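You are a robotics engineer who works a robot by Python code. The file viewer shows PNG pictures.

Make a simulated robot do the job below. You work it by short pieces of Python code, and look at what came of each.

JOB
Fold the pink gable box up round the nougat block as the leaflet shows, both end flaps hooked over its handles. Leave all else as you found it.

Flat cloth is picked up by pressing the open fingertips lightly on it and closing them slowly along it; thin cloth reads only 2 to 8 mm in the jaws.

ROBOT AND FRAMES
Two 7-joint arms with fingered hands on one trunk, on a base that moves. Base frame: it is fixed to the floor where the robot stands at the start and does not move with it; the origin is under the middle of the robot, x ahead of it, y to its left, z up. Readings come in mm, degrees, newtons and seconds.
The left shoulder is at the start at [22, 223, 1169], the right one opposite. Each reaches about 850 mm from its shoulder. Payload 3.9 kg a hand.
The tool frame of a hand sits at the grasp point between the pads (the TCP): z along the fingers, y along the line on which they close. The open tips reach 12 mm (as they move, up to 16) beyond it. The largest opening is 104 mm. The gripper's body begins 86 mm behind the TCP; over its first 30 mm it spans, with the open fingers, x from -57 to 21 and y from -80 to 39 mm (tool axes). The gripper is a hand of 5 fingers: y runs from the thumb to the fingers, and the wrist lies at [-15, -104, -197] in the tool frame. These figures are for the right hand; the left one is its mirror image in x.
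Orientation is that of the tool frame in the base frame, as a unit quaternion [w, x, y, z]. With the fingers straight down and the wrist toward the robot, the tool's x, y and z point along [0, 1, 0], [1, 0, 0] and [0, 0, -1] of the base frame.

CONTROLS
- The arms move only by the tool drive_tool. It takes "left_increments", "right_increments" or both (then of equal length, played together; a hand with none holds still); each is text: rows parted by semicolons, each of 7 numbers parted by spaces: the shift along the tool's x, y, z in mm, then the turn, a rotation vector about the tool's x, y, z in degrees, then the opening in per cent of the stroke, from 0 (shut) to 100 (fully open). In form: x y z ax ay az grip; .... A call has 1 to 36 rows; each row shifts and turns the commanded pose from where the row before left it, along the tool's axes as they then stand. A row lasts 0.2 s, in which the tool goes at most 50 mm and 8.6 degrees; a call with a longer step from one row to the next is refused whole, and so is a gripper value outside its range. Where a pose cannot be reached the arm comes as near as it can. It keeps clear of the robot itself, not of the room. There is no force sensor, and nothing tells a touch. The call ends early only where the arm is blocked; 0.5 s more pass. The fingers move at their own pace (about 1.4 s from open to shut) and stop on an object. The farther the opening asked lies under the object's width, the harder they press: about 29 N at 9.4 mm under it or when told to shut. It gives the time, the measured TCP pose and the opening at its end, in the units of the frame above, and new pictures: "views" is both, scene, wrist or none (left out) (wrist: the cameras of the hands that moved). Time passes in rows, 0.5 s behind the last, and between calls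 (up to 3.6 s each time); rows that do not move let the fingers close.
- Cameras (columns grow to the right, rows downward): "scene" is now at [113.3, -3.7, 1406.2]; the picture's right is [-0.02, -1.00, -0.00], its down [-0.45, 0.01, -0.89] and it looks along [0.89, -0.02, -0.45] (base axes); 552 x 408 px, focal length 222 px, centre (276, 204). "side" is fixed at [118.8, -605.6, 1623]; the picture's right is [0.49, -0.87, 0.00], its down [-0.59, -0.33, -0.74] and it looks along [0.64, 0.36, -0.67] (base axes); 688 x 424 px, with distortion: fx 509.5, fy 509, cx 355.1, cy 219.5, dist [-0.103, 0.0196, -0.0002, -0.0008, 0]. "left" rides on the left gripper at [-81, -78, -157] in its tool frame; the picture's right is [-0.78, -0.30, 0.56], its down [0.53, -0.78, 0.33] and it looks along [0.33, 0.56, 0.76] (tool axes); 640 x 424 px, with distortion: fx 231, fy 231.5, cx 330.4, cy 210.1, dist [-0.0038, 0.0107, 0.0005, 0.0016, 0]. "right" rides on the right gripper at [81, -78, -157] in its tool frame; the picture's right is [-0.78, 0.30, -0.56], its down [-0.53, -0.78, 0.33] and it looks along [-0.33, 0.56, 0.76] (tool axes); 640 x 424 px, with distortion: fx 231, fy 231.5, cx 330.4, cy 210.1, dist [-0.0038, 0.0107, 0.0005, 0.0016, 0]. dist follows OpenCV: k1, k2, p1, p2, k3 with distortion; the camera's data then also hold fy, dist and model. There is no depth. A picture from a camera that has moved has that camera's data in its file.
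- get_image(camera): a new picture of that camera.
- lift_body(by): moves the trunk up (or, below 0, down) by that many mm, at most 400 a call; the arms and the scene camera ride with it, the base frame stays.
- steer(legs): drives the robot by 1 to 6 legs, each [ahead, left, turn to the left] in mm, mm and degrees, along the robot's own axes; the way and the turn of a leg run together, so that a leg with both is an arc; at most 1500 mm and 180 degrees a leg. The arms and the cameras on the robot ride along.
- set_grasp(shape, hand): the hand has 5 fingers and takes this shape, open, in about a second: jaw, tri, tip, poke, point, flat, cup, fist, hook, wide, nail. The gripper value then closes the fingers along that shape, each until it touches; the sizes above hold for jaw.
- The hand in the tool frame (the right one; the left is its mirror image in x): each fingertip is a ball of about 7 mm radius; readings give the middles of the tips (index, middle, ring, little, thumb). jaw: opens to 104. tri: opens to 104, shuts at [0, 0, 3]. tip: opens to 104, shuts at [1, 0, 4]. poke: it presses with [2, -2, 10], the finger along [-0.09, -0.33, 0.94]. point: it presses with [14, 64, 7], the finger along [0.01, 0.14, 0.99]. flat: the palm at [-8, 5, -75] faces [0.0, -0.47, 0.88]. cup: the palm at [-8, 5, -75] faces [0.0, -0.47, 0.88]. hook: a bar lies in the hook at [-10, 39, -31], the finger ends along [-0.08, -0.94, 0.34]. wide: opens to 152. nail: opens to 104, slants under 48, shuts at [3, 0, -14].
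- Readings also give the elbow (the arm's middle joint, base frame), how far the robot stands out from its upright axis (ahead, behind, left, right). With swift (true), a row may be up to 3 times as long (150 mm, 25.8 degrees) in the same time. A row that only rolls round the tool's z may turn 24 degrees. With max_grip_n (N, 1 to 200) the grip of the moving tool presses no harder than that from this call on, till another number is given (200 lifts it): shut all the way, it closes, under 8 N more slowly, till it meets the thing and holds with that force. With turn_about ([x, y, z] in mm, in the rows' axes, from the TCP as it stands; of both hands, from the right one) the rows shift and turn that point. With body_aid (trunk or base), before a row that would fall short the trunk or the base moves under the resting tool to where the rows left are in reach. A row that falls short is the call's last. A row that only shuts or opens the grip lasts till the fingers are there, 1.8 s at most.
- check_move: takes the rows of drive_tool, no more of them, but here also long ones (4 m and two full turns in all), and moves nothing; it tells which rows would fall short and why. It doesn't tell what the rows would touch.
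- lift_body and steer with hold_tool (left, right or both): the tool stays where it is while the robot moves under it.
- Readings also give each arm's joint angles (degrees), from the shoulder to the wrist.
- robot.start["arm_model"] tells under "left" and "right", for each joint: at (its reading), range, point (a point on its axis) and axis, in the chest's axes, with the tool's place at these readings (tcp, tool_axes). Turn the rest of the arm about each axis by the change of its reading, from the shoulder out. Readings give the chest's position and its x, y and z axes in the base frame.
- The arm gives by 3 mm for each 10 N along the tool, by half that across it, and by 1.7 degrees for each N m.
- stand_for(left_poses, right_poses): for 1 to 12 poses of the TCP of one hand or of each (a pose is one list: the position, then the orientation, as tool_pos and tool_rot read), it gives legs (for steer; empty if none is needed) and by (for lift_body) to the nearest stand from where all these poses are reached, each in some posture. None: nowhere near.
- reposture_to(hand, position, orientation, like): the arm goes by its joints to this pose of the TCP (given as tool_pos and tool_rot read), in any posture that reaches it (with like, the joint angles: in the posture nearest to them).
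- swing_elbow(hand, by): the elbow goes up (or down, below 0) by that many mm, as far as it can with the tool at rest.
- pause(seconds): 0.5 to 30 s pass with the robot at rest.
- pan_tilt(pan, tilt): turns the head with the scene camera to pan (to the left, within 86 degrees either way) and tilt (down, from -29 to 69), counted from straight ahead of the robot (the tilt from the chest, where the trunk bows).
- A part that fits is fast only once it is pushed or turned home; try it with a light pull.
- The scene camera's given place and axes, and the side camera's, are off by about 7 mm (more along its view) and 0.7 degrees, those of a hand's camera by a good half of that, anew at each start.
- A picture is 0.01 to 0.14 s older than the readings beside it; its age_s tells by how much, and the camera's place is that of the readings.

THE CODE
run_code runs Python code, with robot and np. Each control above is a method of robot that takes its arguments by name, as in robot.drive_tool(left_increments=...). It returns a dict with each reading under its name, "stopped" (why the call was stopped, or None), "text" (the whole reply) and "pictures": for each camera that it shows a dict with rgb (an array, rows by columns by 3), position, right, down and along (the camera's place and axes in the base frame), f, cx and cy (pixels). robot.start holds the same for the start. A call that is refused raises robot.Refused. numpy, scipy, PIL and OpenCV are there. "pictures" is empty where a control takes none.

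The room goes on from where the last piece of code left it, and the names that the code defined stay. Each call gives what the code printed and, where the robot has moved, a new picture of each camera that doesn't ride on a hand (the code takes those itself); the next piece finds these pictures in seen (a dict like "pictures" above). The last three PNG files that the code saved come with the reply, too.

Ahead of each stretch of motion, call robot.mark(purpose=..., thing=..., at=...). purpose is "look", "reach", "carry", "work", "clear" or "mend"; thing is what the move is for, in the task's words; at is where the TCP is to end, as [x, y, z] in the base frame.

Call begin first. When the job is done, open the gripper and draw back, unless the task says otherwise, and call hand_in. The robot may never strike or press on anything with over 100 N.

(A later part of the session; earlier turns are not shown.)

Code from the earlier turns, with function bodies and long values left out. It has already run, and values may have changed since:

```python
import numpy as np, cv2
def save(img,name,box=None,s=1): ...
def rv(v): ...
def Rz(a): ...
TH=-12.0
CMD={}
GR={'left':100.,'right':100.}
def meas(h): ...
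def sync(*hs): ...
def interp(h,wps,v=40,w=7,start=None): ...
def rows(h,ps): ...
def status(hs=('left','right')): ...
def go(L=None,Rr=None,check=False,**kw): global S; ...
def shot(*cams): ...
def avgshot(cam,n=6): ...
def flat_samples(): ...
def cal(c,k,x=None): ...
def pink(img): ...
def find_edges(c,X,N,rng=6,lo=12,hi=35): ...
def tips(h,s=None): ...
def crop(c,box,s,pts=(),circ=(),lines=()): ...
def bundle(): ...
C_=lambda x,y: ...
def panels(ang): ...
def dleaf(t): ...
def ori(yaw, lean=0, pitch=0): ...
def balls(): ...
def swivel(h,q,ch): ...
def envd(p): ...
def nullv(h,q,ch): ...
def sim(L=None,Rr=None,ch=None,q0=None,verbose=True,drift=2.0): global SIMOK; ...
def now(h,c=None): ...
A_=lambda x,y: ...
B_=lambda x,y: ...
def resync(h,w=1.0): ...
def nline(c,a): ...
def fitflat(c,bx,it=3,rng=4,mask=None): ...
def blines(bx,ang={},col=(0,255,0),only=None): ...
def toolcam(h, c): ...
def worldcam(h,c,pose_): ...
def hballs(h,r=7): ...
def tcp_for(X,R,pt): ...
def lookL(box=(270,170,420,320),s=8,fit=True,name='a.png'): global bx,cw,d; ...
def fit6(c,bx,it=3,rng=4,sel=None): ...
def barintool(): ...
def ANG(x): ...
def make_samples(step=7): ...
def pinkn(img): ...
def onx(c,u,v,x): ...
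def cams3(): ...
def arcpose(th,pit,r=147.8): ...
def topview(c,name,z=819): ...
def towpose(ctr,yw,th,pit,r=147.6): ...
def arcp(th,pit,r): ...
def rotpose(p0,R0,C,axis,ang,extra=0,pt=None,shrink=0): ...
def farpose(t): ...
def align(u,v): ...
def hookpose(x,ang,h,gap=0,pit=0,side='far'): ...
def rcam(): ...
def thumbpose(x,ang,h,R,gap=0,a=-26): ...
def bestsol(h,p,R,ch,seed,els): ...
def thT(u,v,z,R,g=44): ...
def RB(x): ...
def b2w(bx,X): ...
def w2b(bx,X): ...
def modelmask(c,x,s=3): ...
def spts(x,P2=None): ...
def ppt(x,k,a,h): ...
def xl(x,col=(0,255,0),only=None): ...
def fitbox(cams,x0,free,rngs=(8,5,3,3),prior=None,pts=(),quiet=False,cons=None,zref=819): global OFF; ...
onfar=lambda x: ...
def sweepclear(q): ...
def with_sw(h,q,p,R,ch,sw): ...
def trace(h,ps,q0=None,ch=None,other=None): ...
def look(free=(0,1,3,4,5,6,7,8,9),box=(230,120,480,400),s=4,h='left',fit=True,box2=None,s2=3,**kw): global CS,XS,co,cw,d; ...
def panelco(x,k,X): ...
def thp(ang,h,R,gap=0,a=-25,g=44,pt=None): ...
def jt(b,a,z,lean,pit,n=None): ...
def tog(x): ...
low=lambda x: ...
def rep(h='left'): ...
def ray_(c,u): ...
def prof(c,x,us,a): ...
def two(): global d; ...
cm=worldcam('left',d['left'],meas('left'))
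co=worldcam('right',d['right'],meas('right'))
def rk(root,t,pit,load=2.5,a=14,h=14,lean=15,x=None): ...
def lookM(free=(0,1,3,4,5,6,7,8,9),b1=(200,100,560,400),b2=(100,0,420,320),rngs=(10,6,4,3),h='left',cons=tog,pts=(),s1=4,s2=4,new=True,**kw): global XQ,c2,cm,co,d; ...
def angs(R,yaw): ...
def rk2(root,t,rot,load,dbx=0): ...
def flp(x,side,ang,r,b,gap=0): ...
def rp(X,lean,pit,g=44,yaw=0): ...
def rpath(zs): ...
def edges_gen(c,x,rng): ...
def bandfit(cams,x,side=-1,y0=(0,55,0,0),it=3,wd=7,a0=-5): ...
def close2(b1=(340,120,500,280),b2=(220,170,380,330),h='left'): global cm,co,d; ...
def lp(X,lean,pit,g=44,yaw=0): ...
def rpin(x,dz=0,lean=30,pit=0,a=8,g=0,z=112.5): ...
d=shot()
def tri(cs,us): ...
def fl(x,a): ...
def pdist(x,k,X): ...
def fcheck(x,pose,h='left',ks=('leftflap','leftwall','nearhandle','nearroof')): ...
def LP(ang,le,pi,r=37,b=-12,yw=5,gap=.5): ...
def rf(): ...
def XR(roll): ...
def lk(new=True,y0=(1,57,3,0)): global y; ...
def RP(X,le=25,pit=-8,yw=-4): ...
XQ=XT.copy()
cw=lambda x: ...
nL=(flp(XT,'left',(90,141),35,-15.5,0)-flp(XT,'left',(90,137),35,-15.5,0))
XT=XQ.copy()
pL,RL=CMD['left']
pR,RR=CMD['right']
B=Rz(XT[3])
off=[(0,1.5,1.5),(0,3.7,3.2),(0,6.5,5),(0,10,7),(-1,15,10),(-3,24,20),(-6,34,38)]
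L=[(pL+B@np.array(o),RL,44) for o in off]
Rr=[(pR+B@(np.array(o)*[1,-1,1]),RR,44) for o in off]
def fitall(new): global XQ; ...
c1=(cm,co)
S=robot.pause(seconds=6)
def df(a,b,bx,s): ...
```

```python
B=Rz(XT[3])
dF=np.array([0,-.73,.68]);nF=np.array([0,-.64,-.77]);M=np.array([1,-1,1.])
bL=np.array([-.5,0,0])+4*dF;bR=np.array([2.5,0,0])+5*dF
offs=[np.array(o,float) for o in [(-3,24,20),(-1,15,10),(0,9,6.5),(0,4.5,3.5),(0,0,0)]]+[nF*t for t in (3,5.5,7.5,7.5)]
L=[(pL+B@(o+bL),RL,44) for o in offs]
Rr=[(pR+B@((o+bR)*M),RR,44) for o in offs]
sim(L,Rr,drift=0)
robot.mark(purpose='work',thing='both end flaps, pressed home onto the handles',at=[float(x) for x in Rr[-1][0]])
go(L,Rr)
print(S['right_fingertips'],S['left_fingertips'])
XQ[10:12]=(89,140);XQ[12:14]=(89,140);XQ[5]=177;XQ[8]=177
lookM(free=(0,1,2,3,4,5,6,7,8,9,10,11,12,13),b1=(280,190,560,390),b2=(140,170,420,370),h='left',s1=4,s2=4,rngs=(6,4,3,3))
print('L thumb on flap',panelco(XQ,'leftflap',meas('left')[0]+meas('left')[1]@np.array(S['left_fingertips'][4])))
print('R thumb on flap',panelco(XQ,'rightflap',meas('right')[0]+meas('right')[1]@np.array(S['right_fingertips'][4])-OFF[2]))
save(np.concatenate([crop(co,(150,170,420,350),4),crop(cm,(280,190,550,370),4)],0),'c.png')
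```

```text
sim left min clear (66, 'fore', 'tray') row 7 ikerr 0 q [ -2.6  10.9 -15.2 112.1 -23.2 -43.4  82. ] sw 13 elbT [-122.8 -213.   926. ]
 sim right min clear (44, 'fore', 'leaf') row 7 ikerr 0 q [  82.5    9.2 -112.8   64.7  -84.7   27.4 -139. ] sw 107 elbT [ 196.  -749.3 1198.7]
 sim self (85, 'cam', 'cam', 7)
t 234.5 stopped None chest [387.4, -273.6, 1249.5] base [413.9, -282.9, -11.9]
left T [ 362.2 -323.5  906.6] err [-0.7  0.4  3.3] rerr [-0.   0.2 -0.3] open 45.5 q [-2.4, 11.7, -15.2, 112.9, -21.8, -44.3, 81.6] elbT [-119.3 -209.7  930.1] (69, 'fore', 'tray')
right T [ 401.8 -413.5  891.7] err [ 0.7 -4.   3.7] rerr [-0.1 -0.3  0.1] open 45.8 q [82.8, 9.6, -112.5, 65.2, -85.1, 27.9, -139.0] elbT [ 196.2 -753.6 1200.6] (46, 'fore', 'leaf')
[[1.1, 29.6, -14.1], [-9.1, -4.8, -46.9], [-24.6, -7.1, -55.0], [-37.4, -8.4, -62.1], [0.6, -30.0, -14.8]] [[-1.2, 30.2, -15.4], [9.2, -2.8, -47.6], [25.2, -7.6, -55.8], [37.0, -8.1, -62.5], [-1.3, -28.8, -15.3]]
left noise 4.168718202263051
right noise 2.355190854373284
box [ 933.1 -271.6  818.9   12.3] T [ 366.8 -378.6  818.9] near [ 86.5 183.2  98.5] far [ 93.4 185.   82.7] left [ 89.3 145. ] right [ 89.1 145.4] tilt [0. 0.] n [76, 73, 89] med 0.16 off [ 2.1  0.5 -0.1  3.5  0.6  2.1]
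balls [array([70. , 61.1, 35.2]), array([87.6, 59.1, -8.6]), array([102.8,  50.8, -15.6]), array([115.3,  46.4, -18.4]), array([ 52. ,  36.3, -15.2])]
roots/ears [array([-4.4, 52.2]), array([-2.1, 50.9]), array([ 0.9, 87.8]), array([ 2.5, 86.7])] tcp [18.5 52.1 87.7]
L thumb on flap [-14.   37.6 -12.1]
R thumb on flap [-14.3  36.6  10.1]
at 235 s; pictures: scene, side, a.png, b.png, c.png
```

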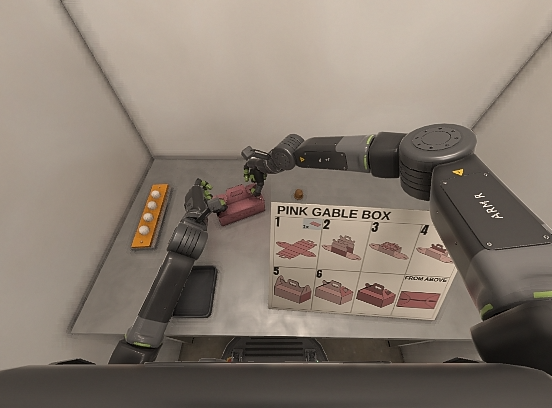

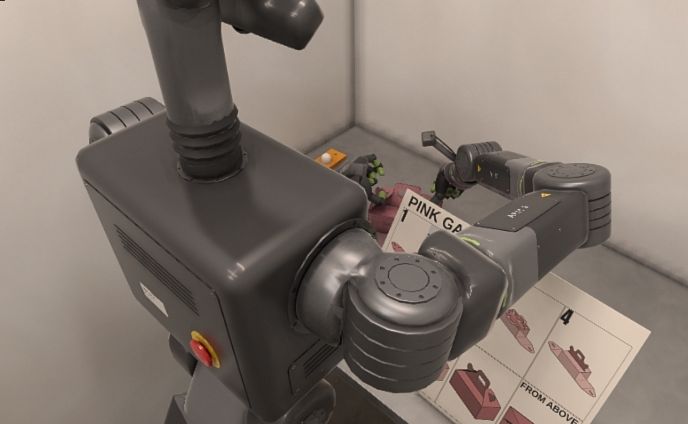

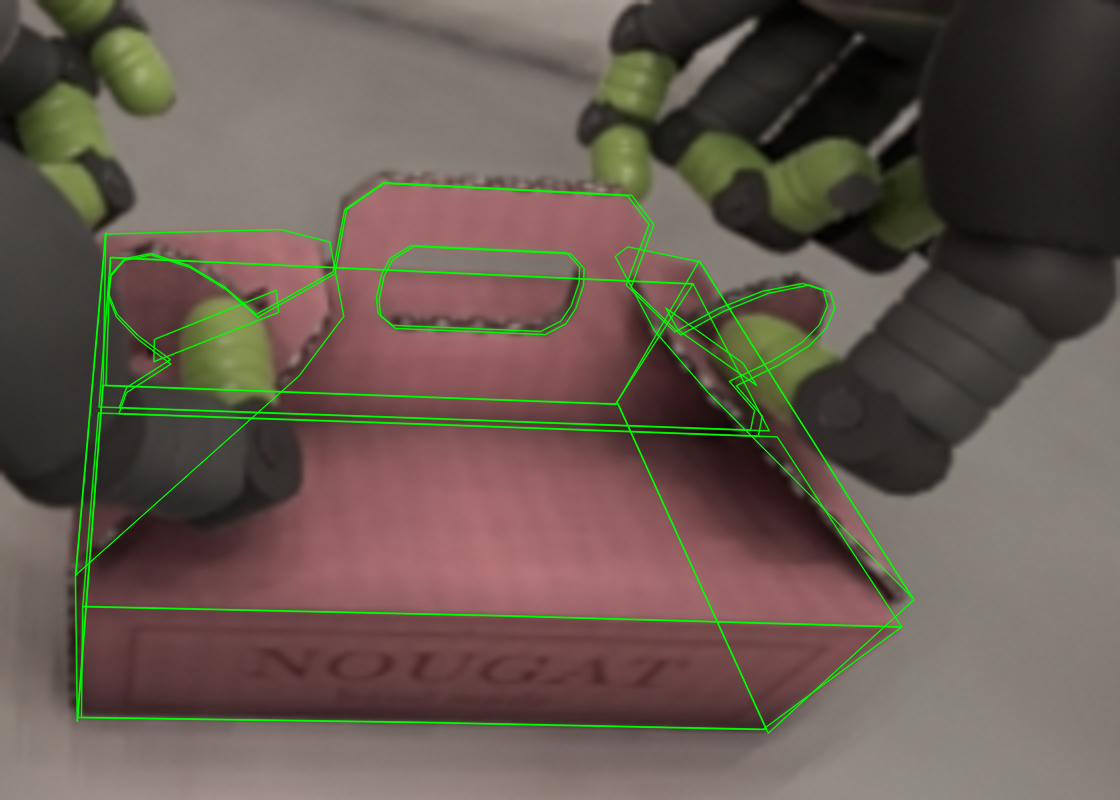

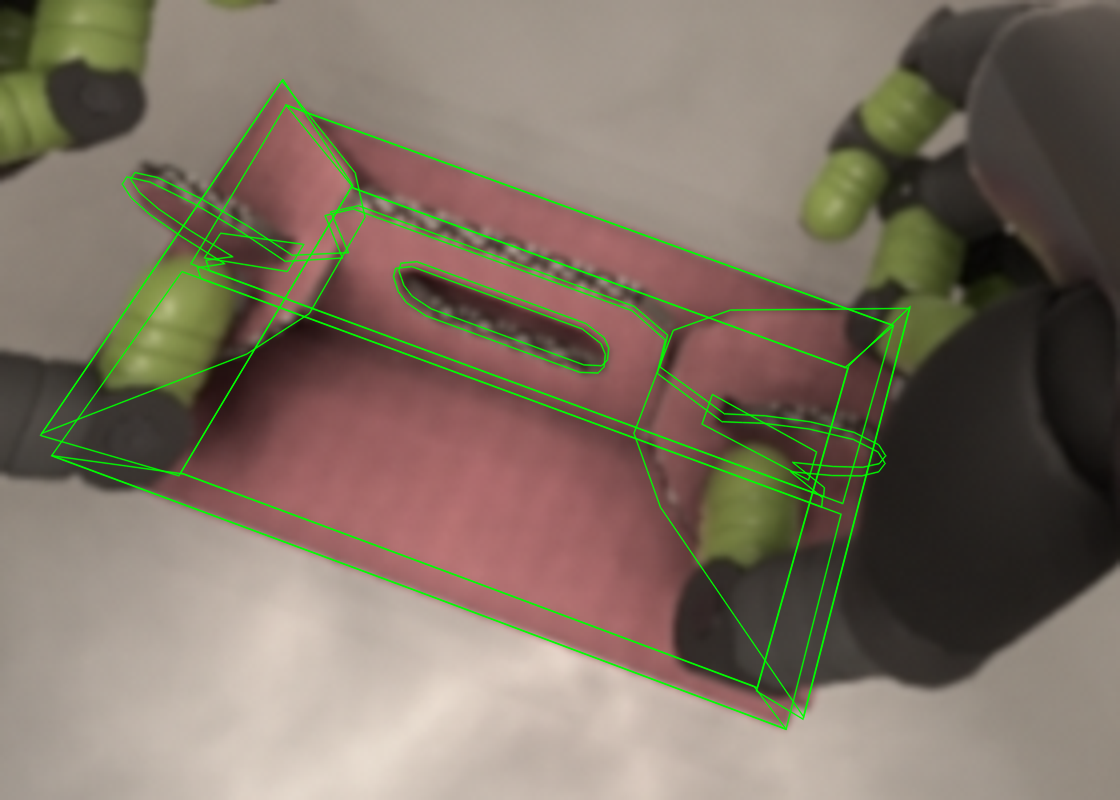

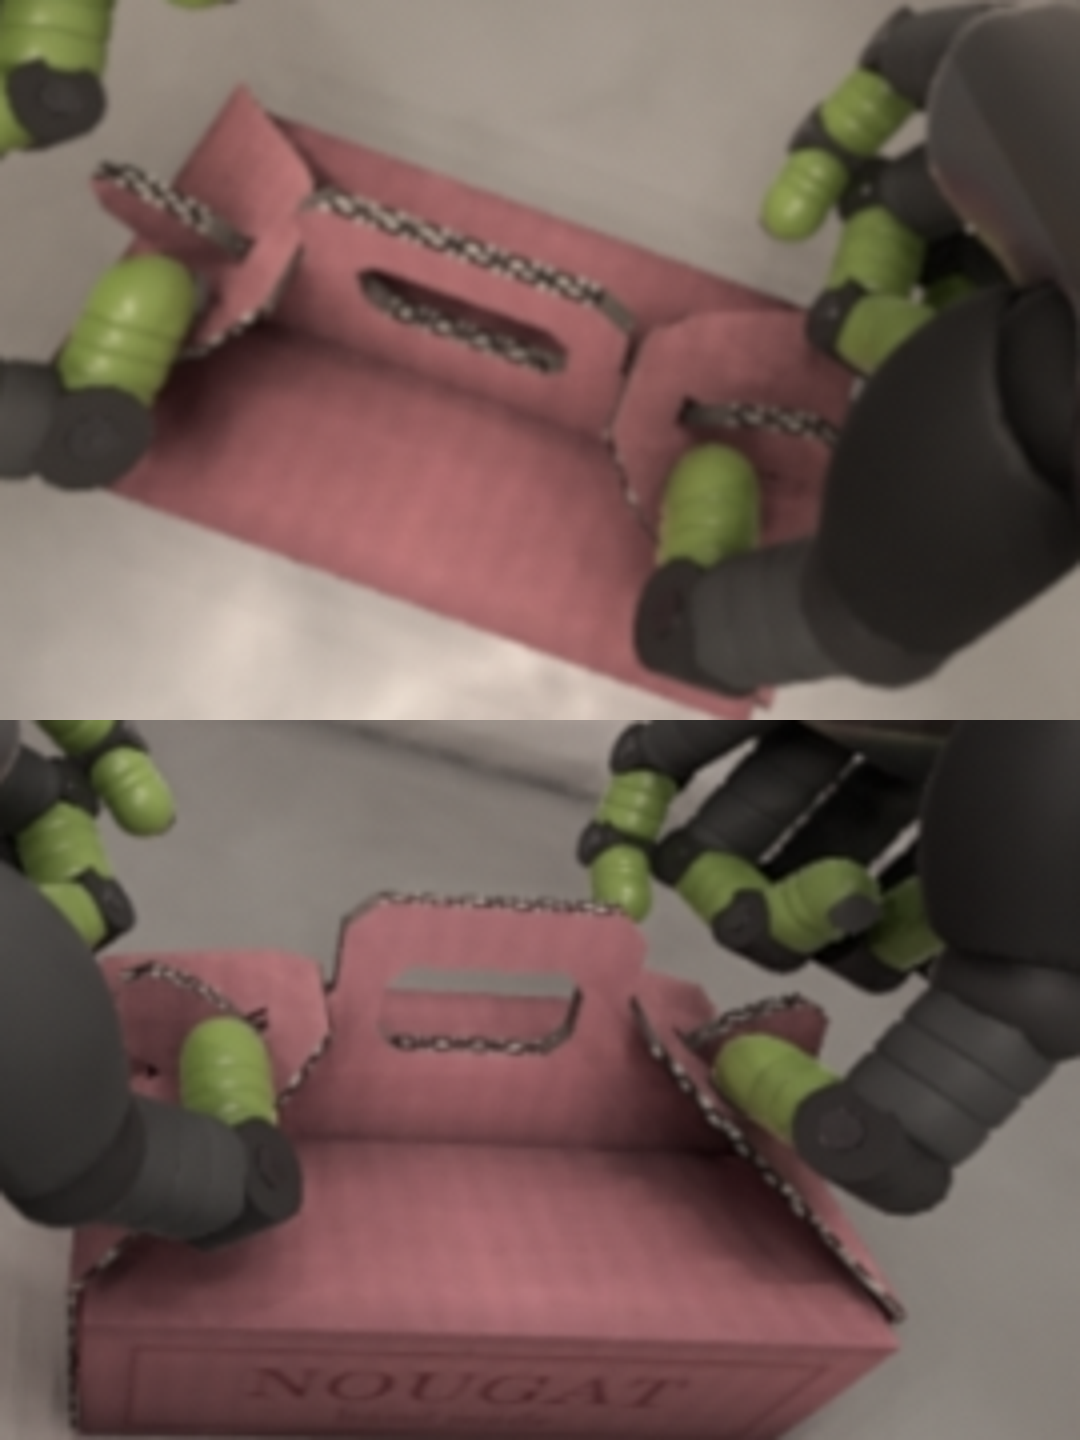

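```python
offs=[nF*t for t in (5,2,-1,-4)]+[np.array(o,float) for o in [(0,5.5,5),(0,9.5,7.5),(-1,15,11),(-3,25,22),(-6,36,44)]]
L=[(pL+B@(o+bL),RL,44) for o in offs]
Rr=[(pR+B@((o+bR)*M),RR,44) for o in offs]
TL=Rz(TH)
eL=L[-1][0]+TL@[-95,10,115];eR=Rr[-1][0]+TL@[-45,-25,135]
RLe=ori(XT[3],25,20)
g0=dict(GR)
L+=interp('left',[(L[-1][0]+TL@[-12,5,36],RL,100,1),(eL,RLe,100,4)],start=(L[-1][0],RL))
Rr+=interp('right',[(Rr[-1][0]+TL@[0,-8,38],RR,100,1),(eR,RR,100,4)],start=(Rr[-1][0],RR))
print([round(p[2]) for p in L],[round(p[2]) for p in Rr])
sim(L,Rr,drift=0);sim(L,Rr,drift=2);go(L,Rr,check=True)
```

```text
[44, 44, 44, 44, 44, 44, 44, 44, 44, 100, 100, 100, 100, 100] [44, 44, 44, 44, 44, 44, 44, 44, 44, 100, 100, 100, 100, 100]
 sim left min clear (68, 'fore', 'tray') row 0 ikerr 61.8 q [   9.5   27.2  -14.1  143.    -1.6 -100.1   63.1] sw 30 elbT [ -60.5 -124.4  963.1]
 sim right min clear (43, 'fore', 'leaf') row 0 ikerr 0 q [ 103.6   26.5 -108.1   90.   -80.1   40.7 -132.3] sw 107 elbT [ 167.4 -844.9 1314.4]
 sim self (88, 'cam', 'cam', 0)
 sim left min clear (-22, 'upper', 'lwall') row 13 ikerr 63.7 q [ 20.8  49.3 -30.3 143.    6.1 -99.   88.6] sw 56 elbT [ -33.3  -27.9 1048.5]
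 sim right min clear (43, 'fore', 'leaf') row 0 ikerr 0 q [ 103.6   26.5 -108.1   90.   -80.1   40.7 -132.3] sw 107 elbT [ 167.4 -844.9 1314.4]
 sim self (88, 'cam', 'cam', 0)
left hand would fall short: row 13, 14 (row 13: joint 4 at its end (1 is at the shoulder); short by 18.0 mm and 3.0 degrees; the last pose is in reach with the trunk moved by -250.0 mm; with body_aid the robot looks for a place from which the rows are in reach)
left fingertips at the last pose, as now bent (base frame): [[857.0, -135.0, 1090.0], [811.0, -128.0, 1103.0], [802.0, -112.0, 1103.0], [796.0, -100.0, 1104.0], [805.0, -155.0, 1073.0]]
right fingertips at the last pose, as now bent (base frame): [[945.0, -364.0, 1082.0], [920.0, -393.0, 1112.0], [920.0, -411.0, 1113.0], [923.0, -425.0, 1114.0], [887.0, -377.0, 1090.0]]
at 235 s; pictures: scene, side
```

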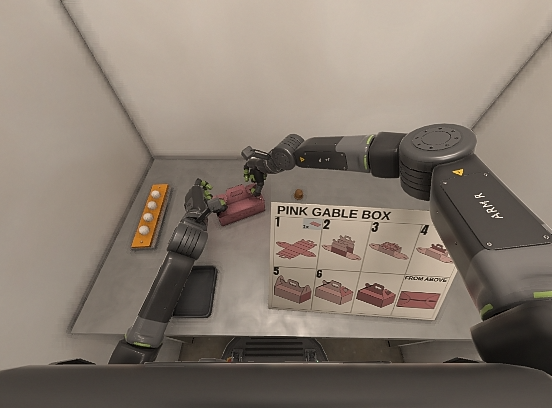

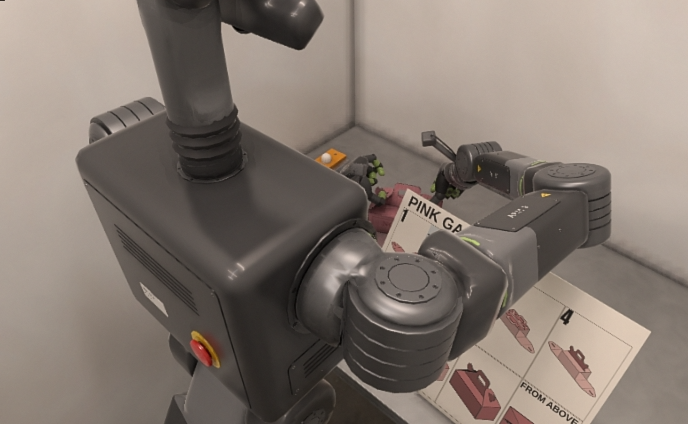

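```python
L=L[:9]
eL=L[-1][0]+TL@[-5,-5,120]
L+=interp('left',[(L[-1][0]+TL@[-3,0,36],RL,100,1),(eL,RL,100,4)],start=(L[-1][0],RL))
sim(L,Rr,drift=0);ok=SIMOK
txt=robot.check_move(left_increments=rows('left',L),right_increments=rows('right',Rr))['text'];print(txt[:200])
if ok>30 and txt.startswith('every row'):
    robot.mark(purpose='clear',thing='gable box, hands drawn clear',at=[float(x) for x in Rr[-1][0]])
    go(L,Rr)
    XQ[10:12]=(89,126);XQ[12:14]=(89,126)
    d=shot();d['left']=avgshot('left',3);d['right']=avgshot('right',3)
    save(d['left']['rgb'],'a.png',None,2);save(d['right']['rgb'],'b.png',None,2);save(d['scene']['rgb'],'c.png',(110,130,480,350),4)
```

```text
sim left min clear (68, 'fore', 'tray') row 0 ikerr 0 q [ 10.4  19.7 -11.8 136.2  -4.8 -76.9  73.5] sw 22 elbT [ -52.8 -163.6  948.1]
 sim right min clear (43, 'fore', 'leaf') row 0 ikerr 0 q [ 103.6   26.5 -108.1   90.   -80.1   40.7 -132.3] sw 107 elbT [ 167.4 -844.9 1314.4]
 sim self (88, 'cam', 'cam', 0)
every row is in reach
left fingertips at the last pose, as now bent (base frame): [[939.0, -161.0, 1092.0], [891.0, -154.0, 1097.0], [881.0, -140.0, 1090.0], [875.0, -129.0, 1087.0], [890.0, -189.0, 1
t 238.5 stopped None chest [389.2, -274.1, 1250.7] base [414.0, -282.9, -11.9]
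left T [ 337.5 -292.9 1074.9] err [2.1 0.7 1.9] rerr [ 0.1 -0.  -0.1] open 102.1 q [10.8, 20.3, -11.8, 136.5, -4.4, -77.4, 73.8] elbT [ -52.5 -159.5  950.8] (86, 'upper', 'table')
right T [ 367.6 -475.4 1071.4] err [ 0.6 -1.2 -1.4] rerr [-0.1 -0.2  0.1] open 99.0 q [104.1, 26.6, -108.4, 90.7, -80.6, 40.5, -131.5] elbT [ 165.7 -850.9 1317.5] (146, 'hand', 'leaf')
left noise 3.2554459554692694
right noise 3.266058109056729
at 239 s; pictures: scene, side, a.png, b.png, c.png
```

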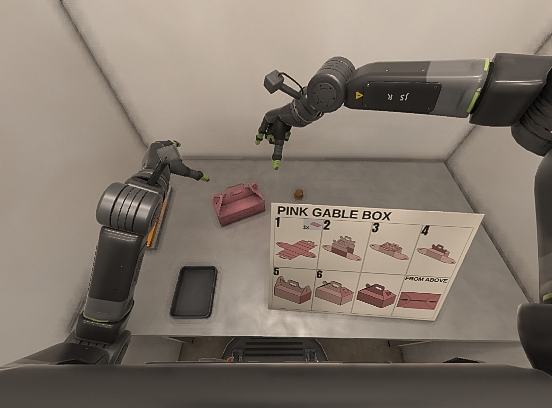

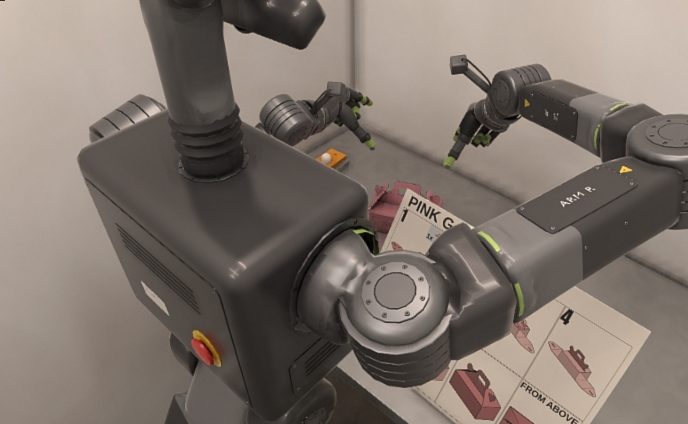

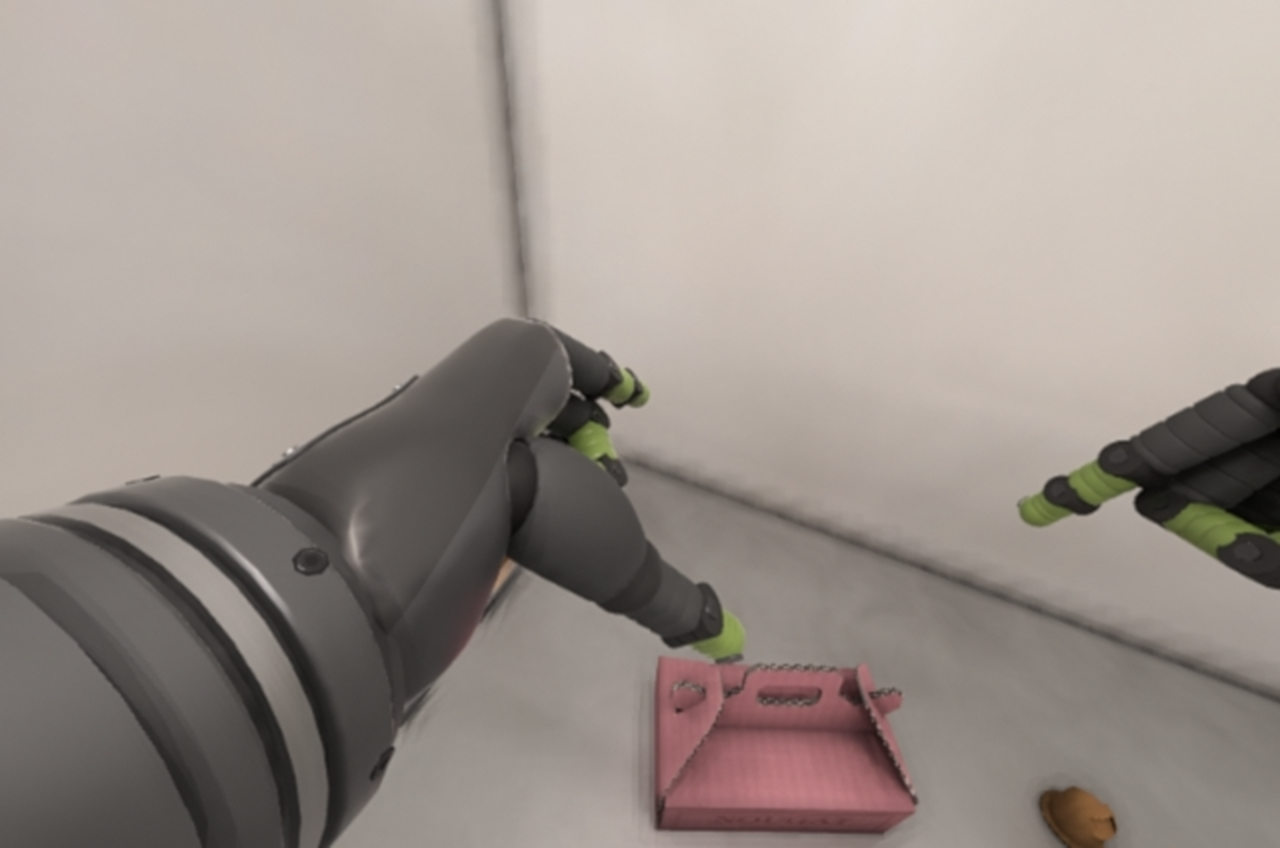

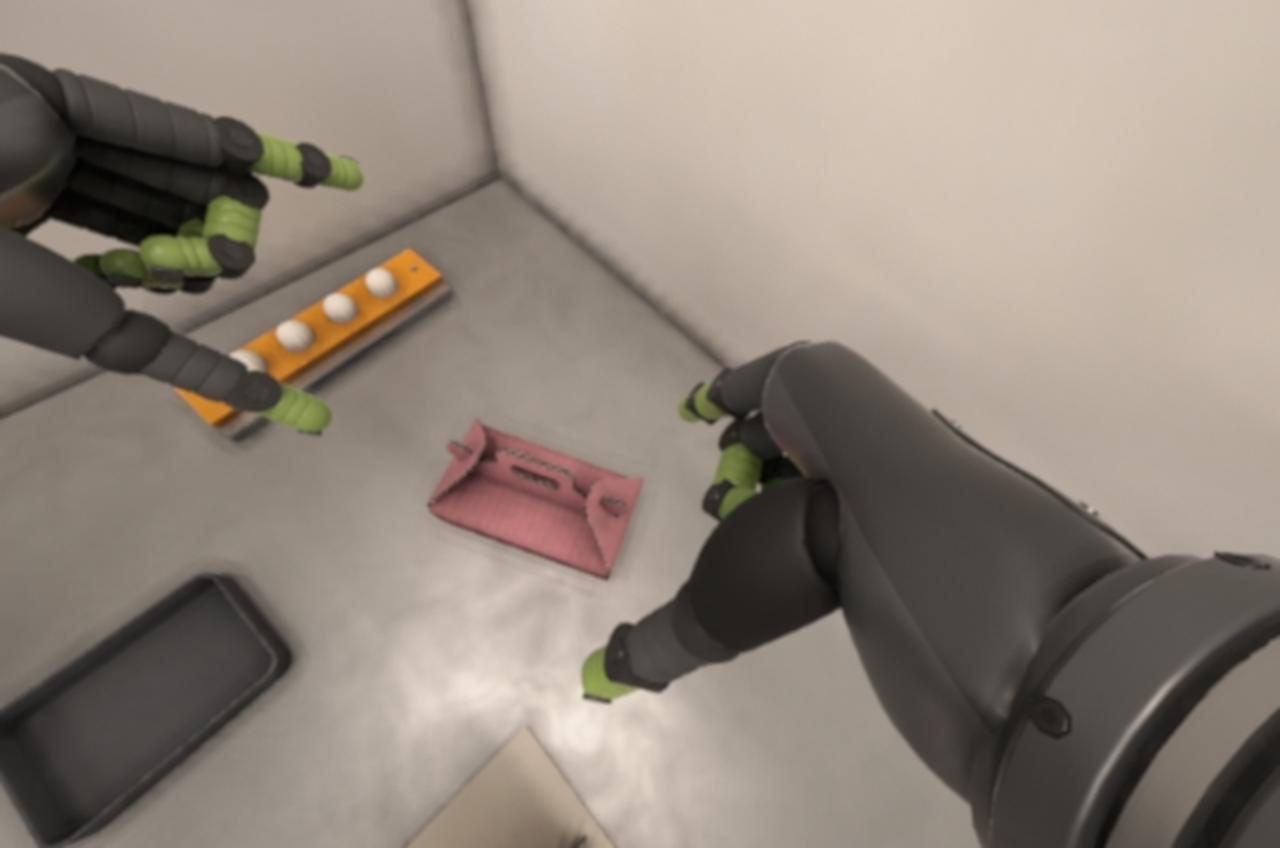

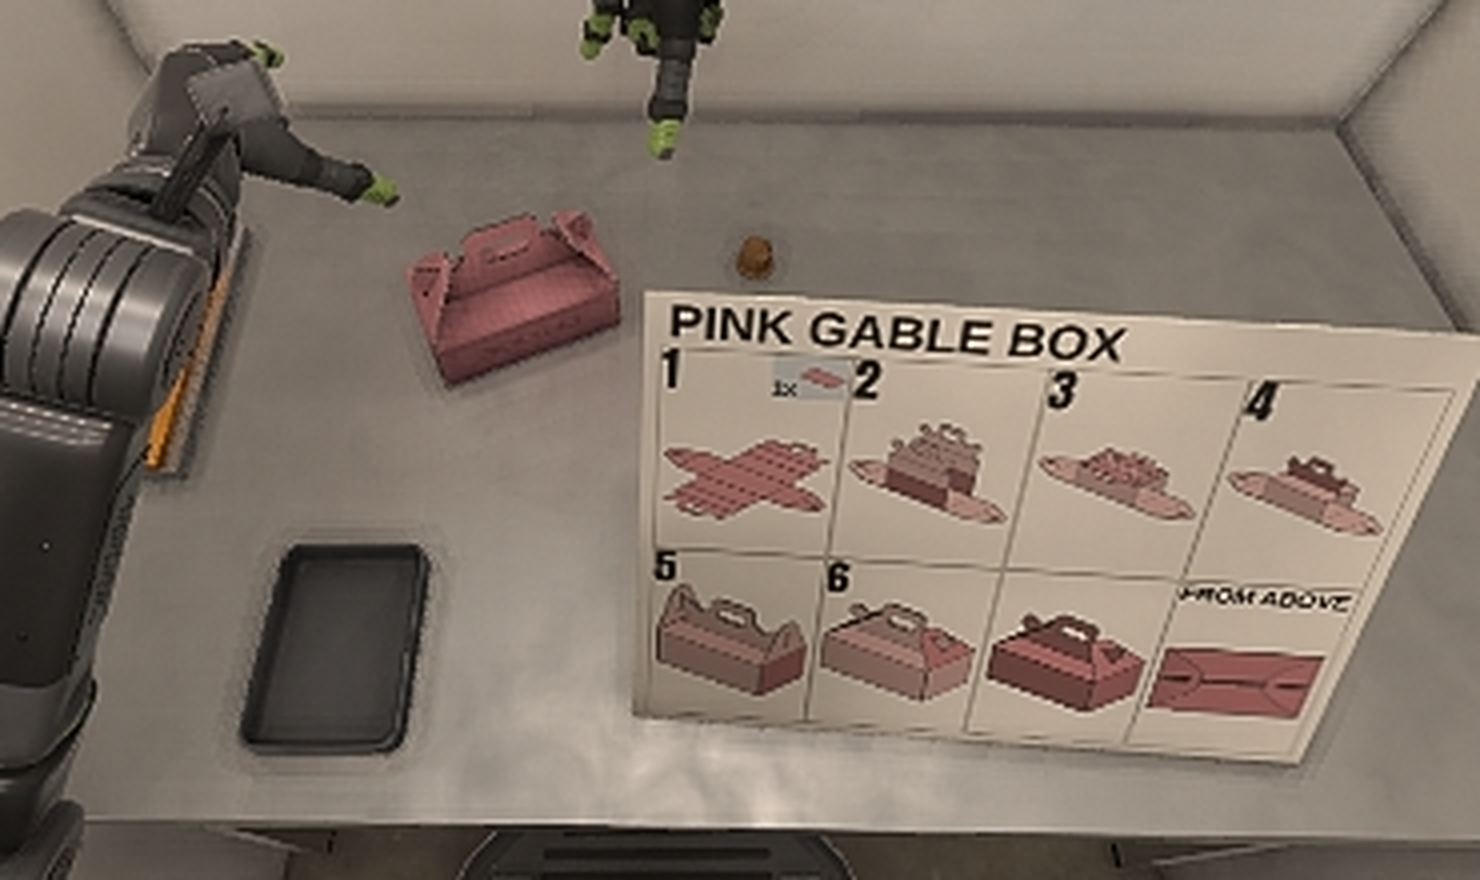

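```python
def fin():
    global XQ
    XQ[4:10]=[88,173,93,91,173,88];XQ[2]=819;XQ[14:16]=0
    lookM(free=(0,1,2,3,4,5,6,7,8,9,10,11,12,13),b1=(315,315,475,424),b2=(200,195,340,300),h='left',s1=8,s2=9,rngs=(5,3,3,2))
fin();c1=(cm,co)
S=robot.pause(seconds=4)
fin()
save(np.concatenate([df(c1[0],cm,(320,318,470,420),6),df(c1[1],co,(195,195,345,297),6)],0),'c.png')
```

```text
left noise 2.4228246183555933
right noise 7.250548121441785
box [ 935.4 -270.1  817.8   12.3] T [ 368.8 -376.7  817.8] near [ 85.1 171.8  96.6] far [ 94.8 176.1  84.3] left [ 89.4 127. ] right [ 86.3 128.4] tilt [0. 0.] n [85, 124, 116] med 0.14 off [-0.2  0.6  0.4  1.9  2.6  0.7]
balls [array([103.6, 218.3,  40.7]), array([124.6, 218.4, -36.1]), array([139.8, 210.4, -43.4]), array([152.3, 206.1, -46.4]), array([ 69.6, 172.8, -60.7])]
roots/ears [array([-6.1, 60.1]), array([-3.5, 57.1]), array([-1.9, 95.8]), array([ 0.1, 92.9])] tcp [  6.   89.2 257.1]
left noise 5.849251858764694
right noise 1.2649491988860955
box [ 936.6 -270.6  816.1   12.4] T [ 370.1 -376.9  816.1] near [ 83.9 172.1  97.3] far [ 94.8 176.   84.6] left [ 89.5 124.1] right [ 85.4 124.7] tilt [0. 0.] n [56, 123, 132] med 0.12 off [0.1 1.6 0.4 1.1 4.1 0.9]
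balls [array([104.5, 221. ,  37.8]), array([125.4, 220. , -39.1]), array([140.5, 211.9, -46.2]), array([153. , 207.5, -49.2]), array([ 70.3, 174.2, -62.9])]
roots/ears [array([-7.2, 59.7]), array([-3.5, 57.1]), array([-2.6, 95.4]), array([-0.1, 93. ])] tcp [  5.2  90.  258.9]
at 243 s; pictures: scene, side, a.png, b.png, c.png
```

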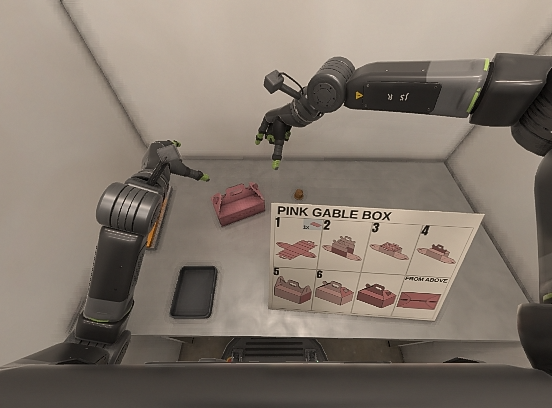

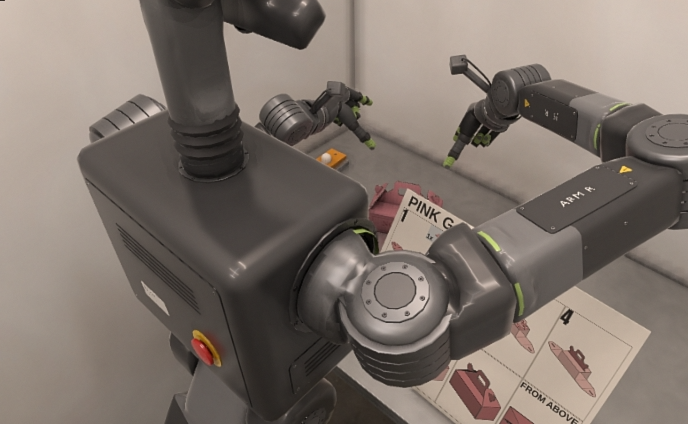

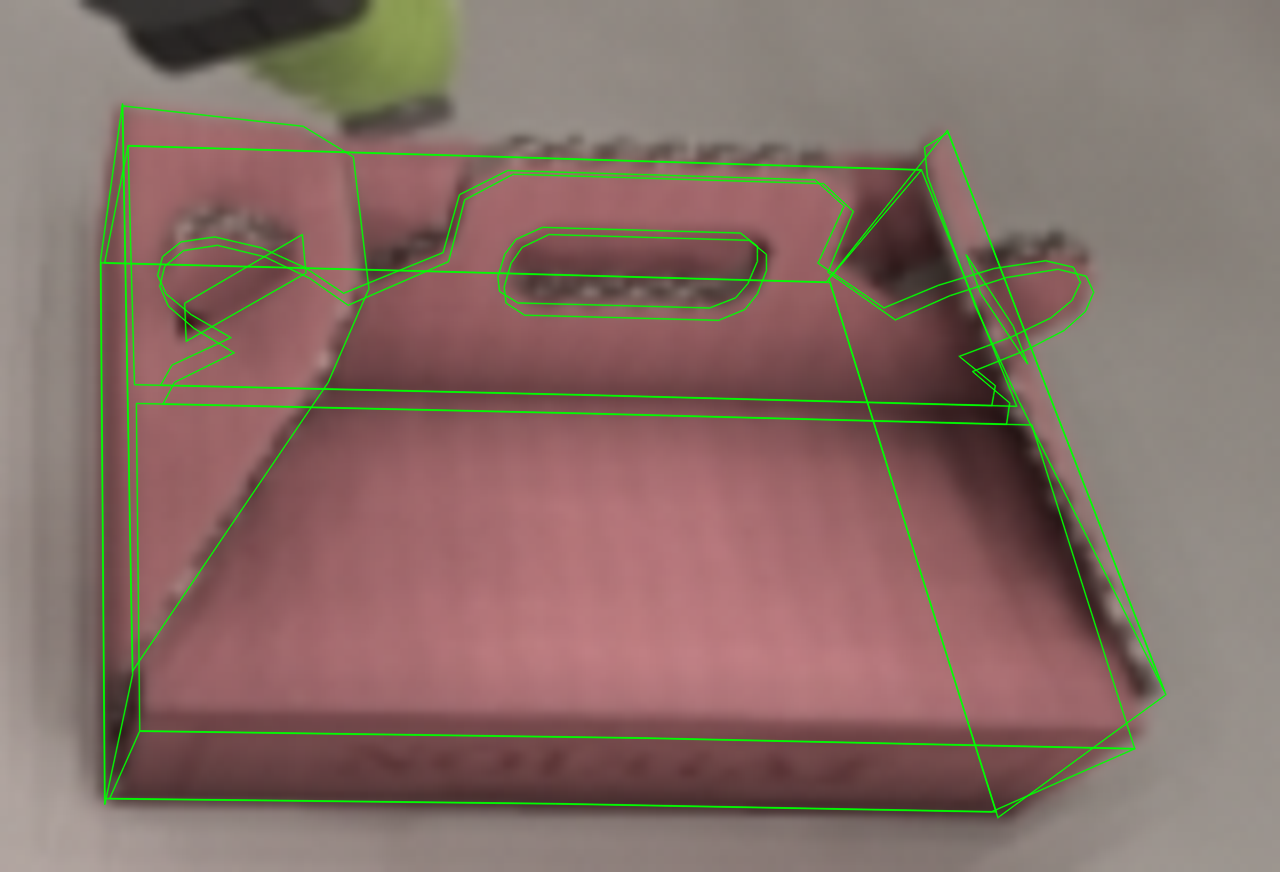

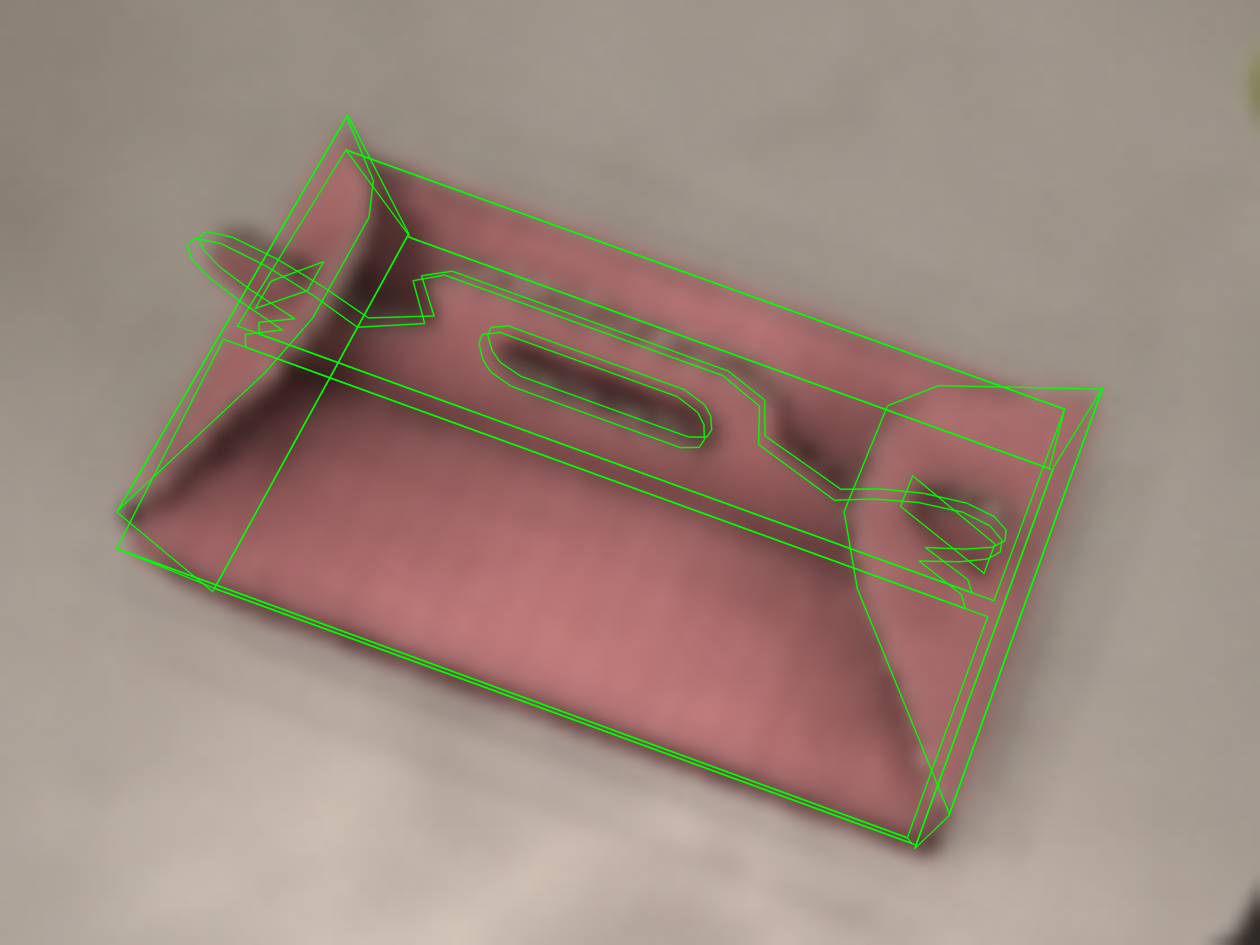

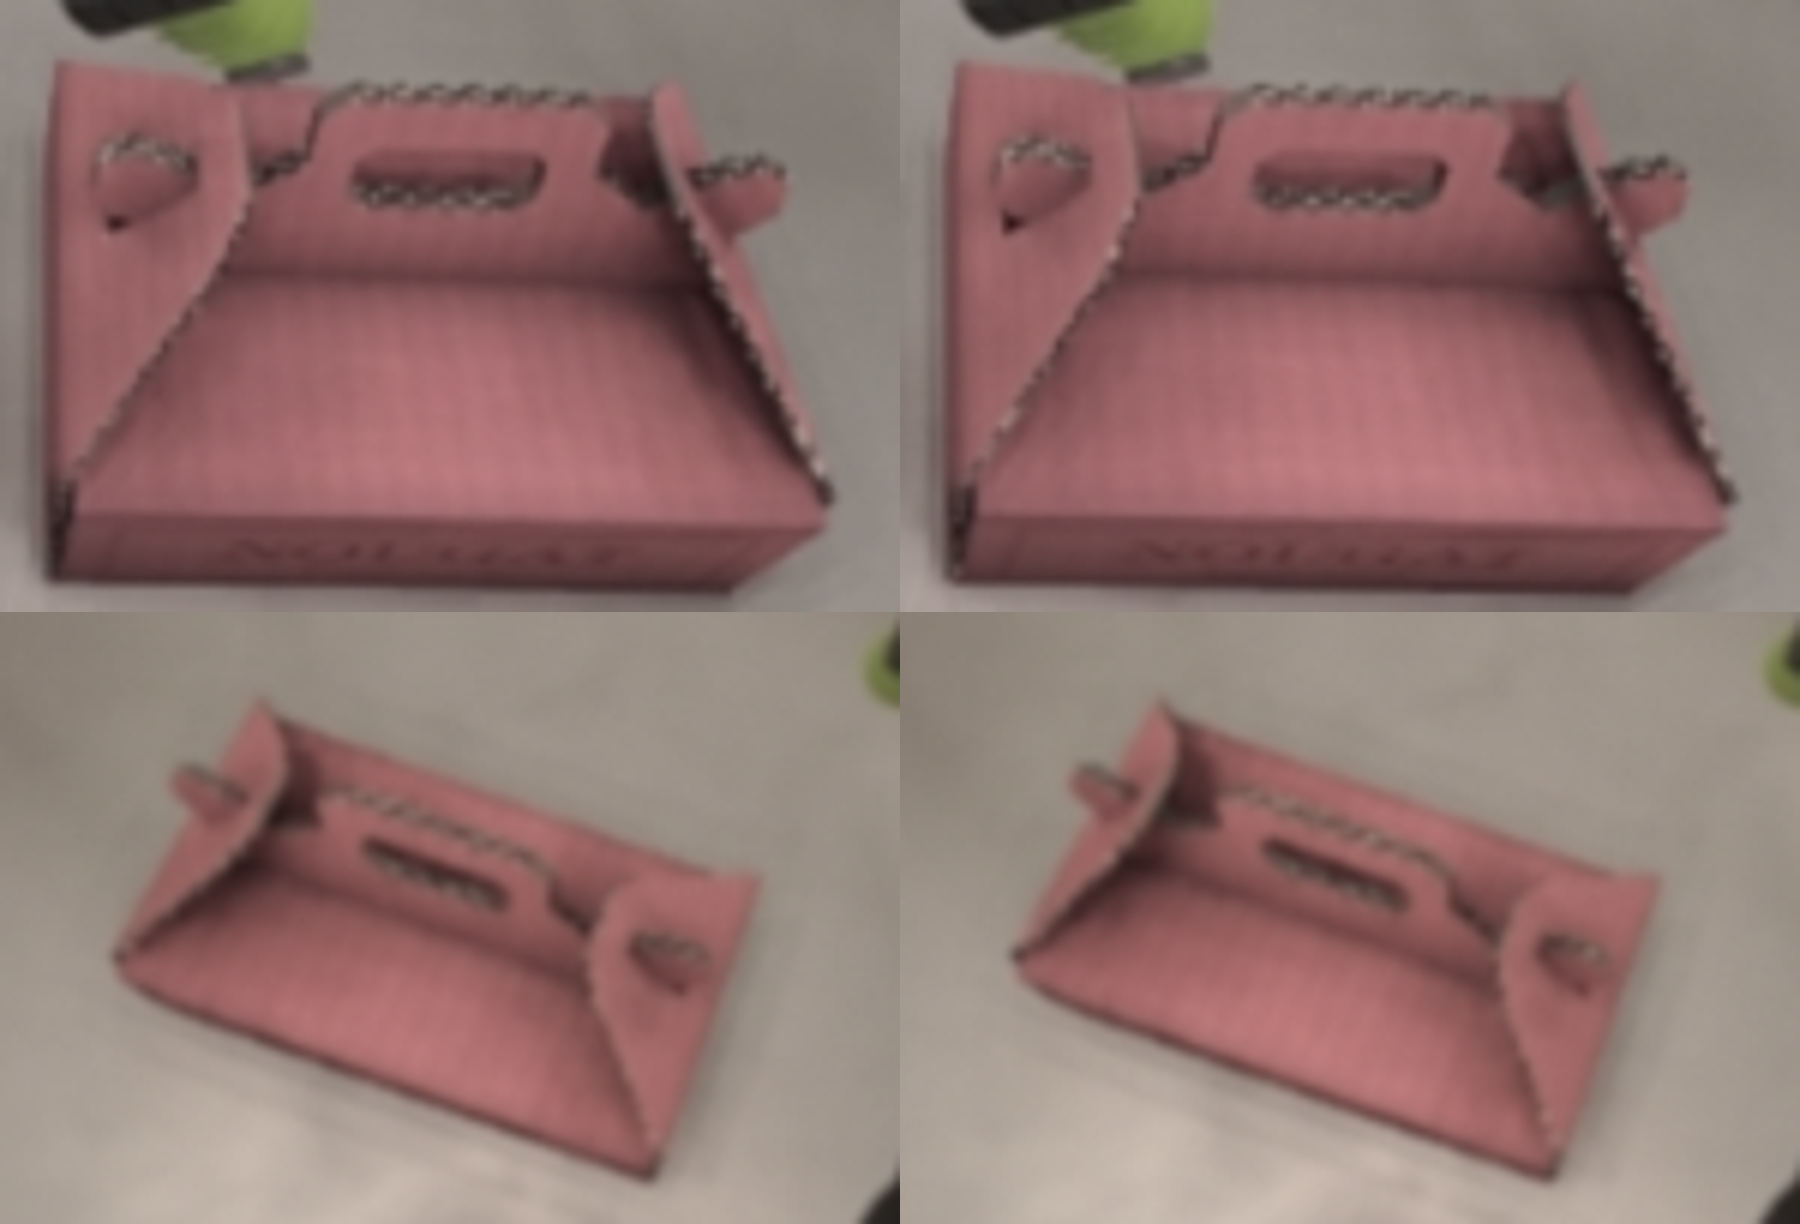

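```python
c1=(cm,co)
S=robot.pause(seconds=10);fin();c3=(cm,co)
S=robot.pause(seconds=10);fin()
save(np.concatenate([np.concatenate([crop(c[0],(320,318,470,420),4) for c in (c1,c3,(cm,co))],1),np.concatenate([crop(c[1],(195,195,345,297),4) for c in (c1,c3,(cm,co))],1)],0),'c.png')
```

```text
left noise 3.107796527714491
right noise 3.9716848273426364
box [ 936.4 -270.6  816.6   12.6] T [ 369.9 -377.   816.6] near [ 84.2 171.6  96.6] far [ 94.9 175.4  85. ] left [ 89.5 123.4] right [ 85.6 124.6] tilt [0. 0.] n [58, 125, 126] med 0.13 off [-0.2  1.4  0.5  1.4  3.9  0.6]
balls [array([104.3, 219.6,  41. ]), array([125.4, 219.7, -35.8]), array([140.6, 211.6, -43. ]), array([153.1, 207.3, -46.1]), array([ 70.4, 174.1, -60.4])]
roots/ears [array([-6.9, 60.1]), array([-3.5, 57.5]), array([-2.8, 95.9]), array([-0.4, 93.4])] tcp [  5.6  90.  258.4]
left noise 1.6643320685133374
right noise 3.3115308277384705
box [ 936.4 -270.6  816.6   12.5] T [ 369.9 -377.   816.6] near [ 83.9 171.7  97.1] far [ 94.9 175.6  84.8] left [ 89.5 123.5] right [ 85.7 124.3] tilt [0. 0.] n [61, 126, 135] med 0.13 off [-0.3  1.4  0.7  1.3  3.8  1. ]
balls [array([104.4, 220.1,  39.3]), array([125.4, 219.5, -37.5]), array([140.5, 211.4, -44.7]), array([153. , 207.1, -47.7]), array([ 70.3, 173.7, -61.7])]
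roots/ears [array([-7.2, 60. ]), array([-3.5, 57.4]), array([-2.7, 95.7]), array([-0.3, 93.2])] tcp [  5.5  90.  258.4]
at 263 s; pictures: scene, side, a.png, b.png, c.png
```

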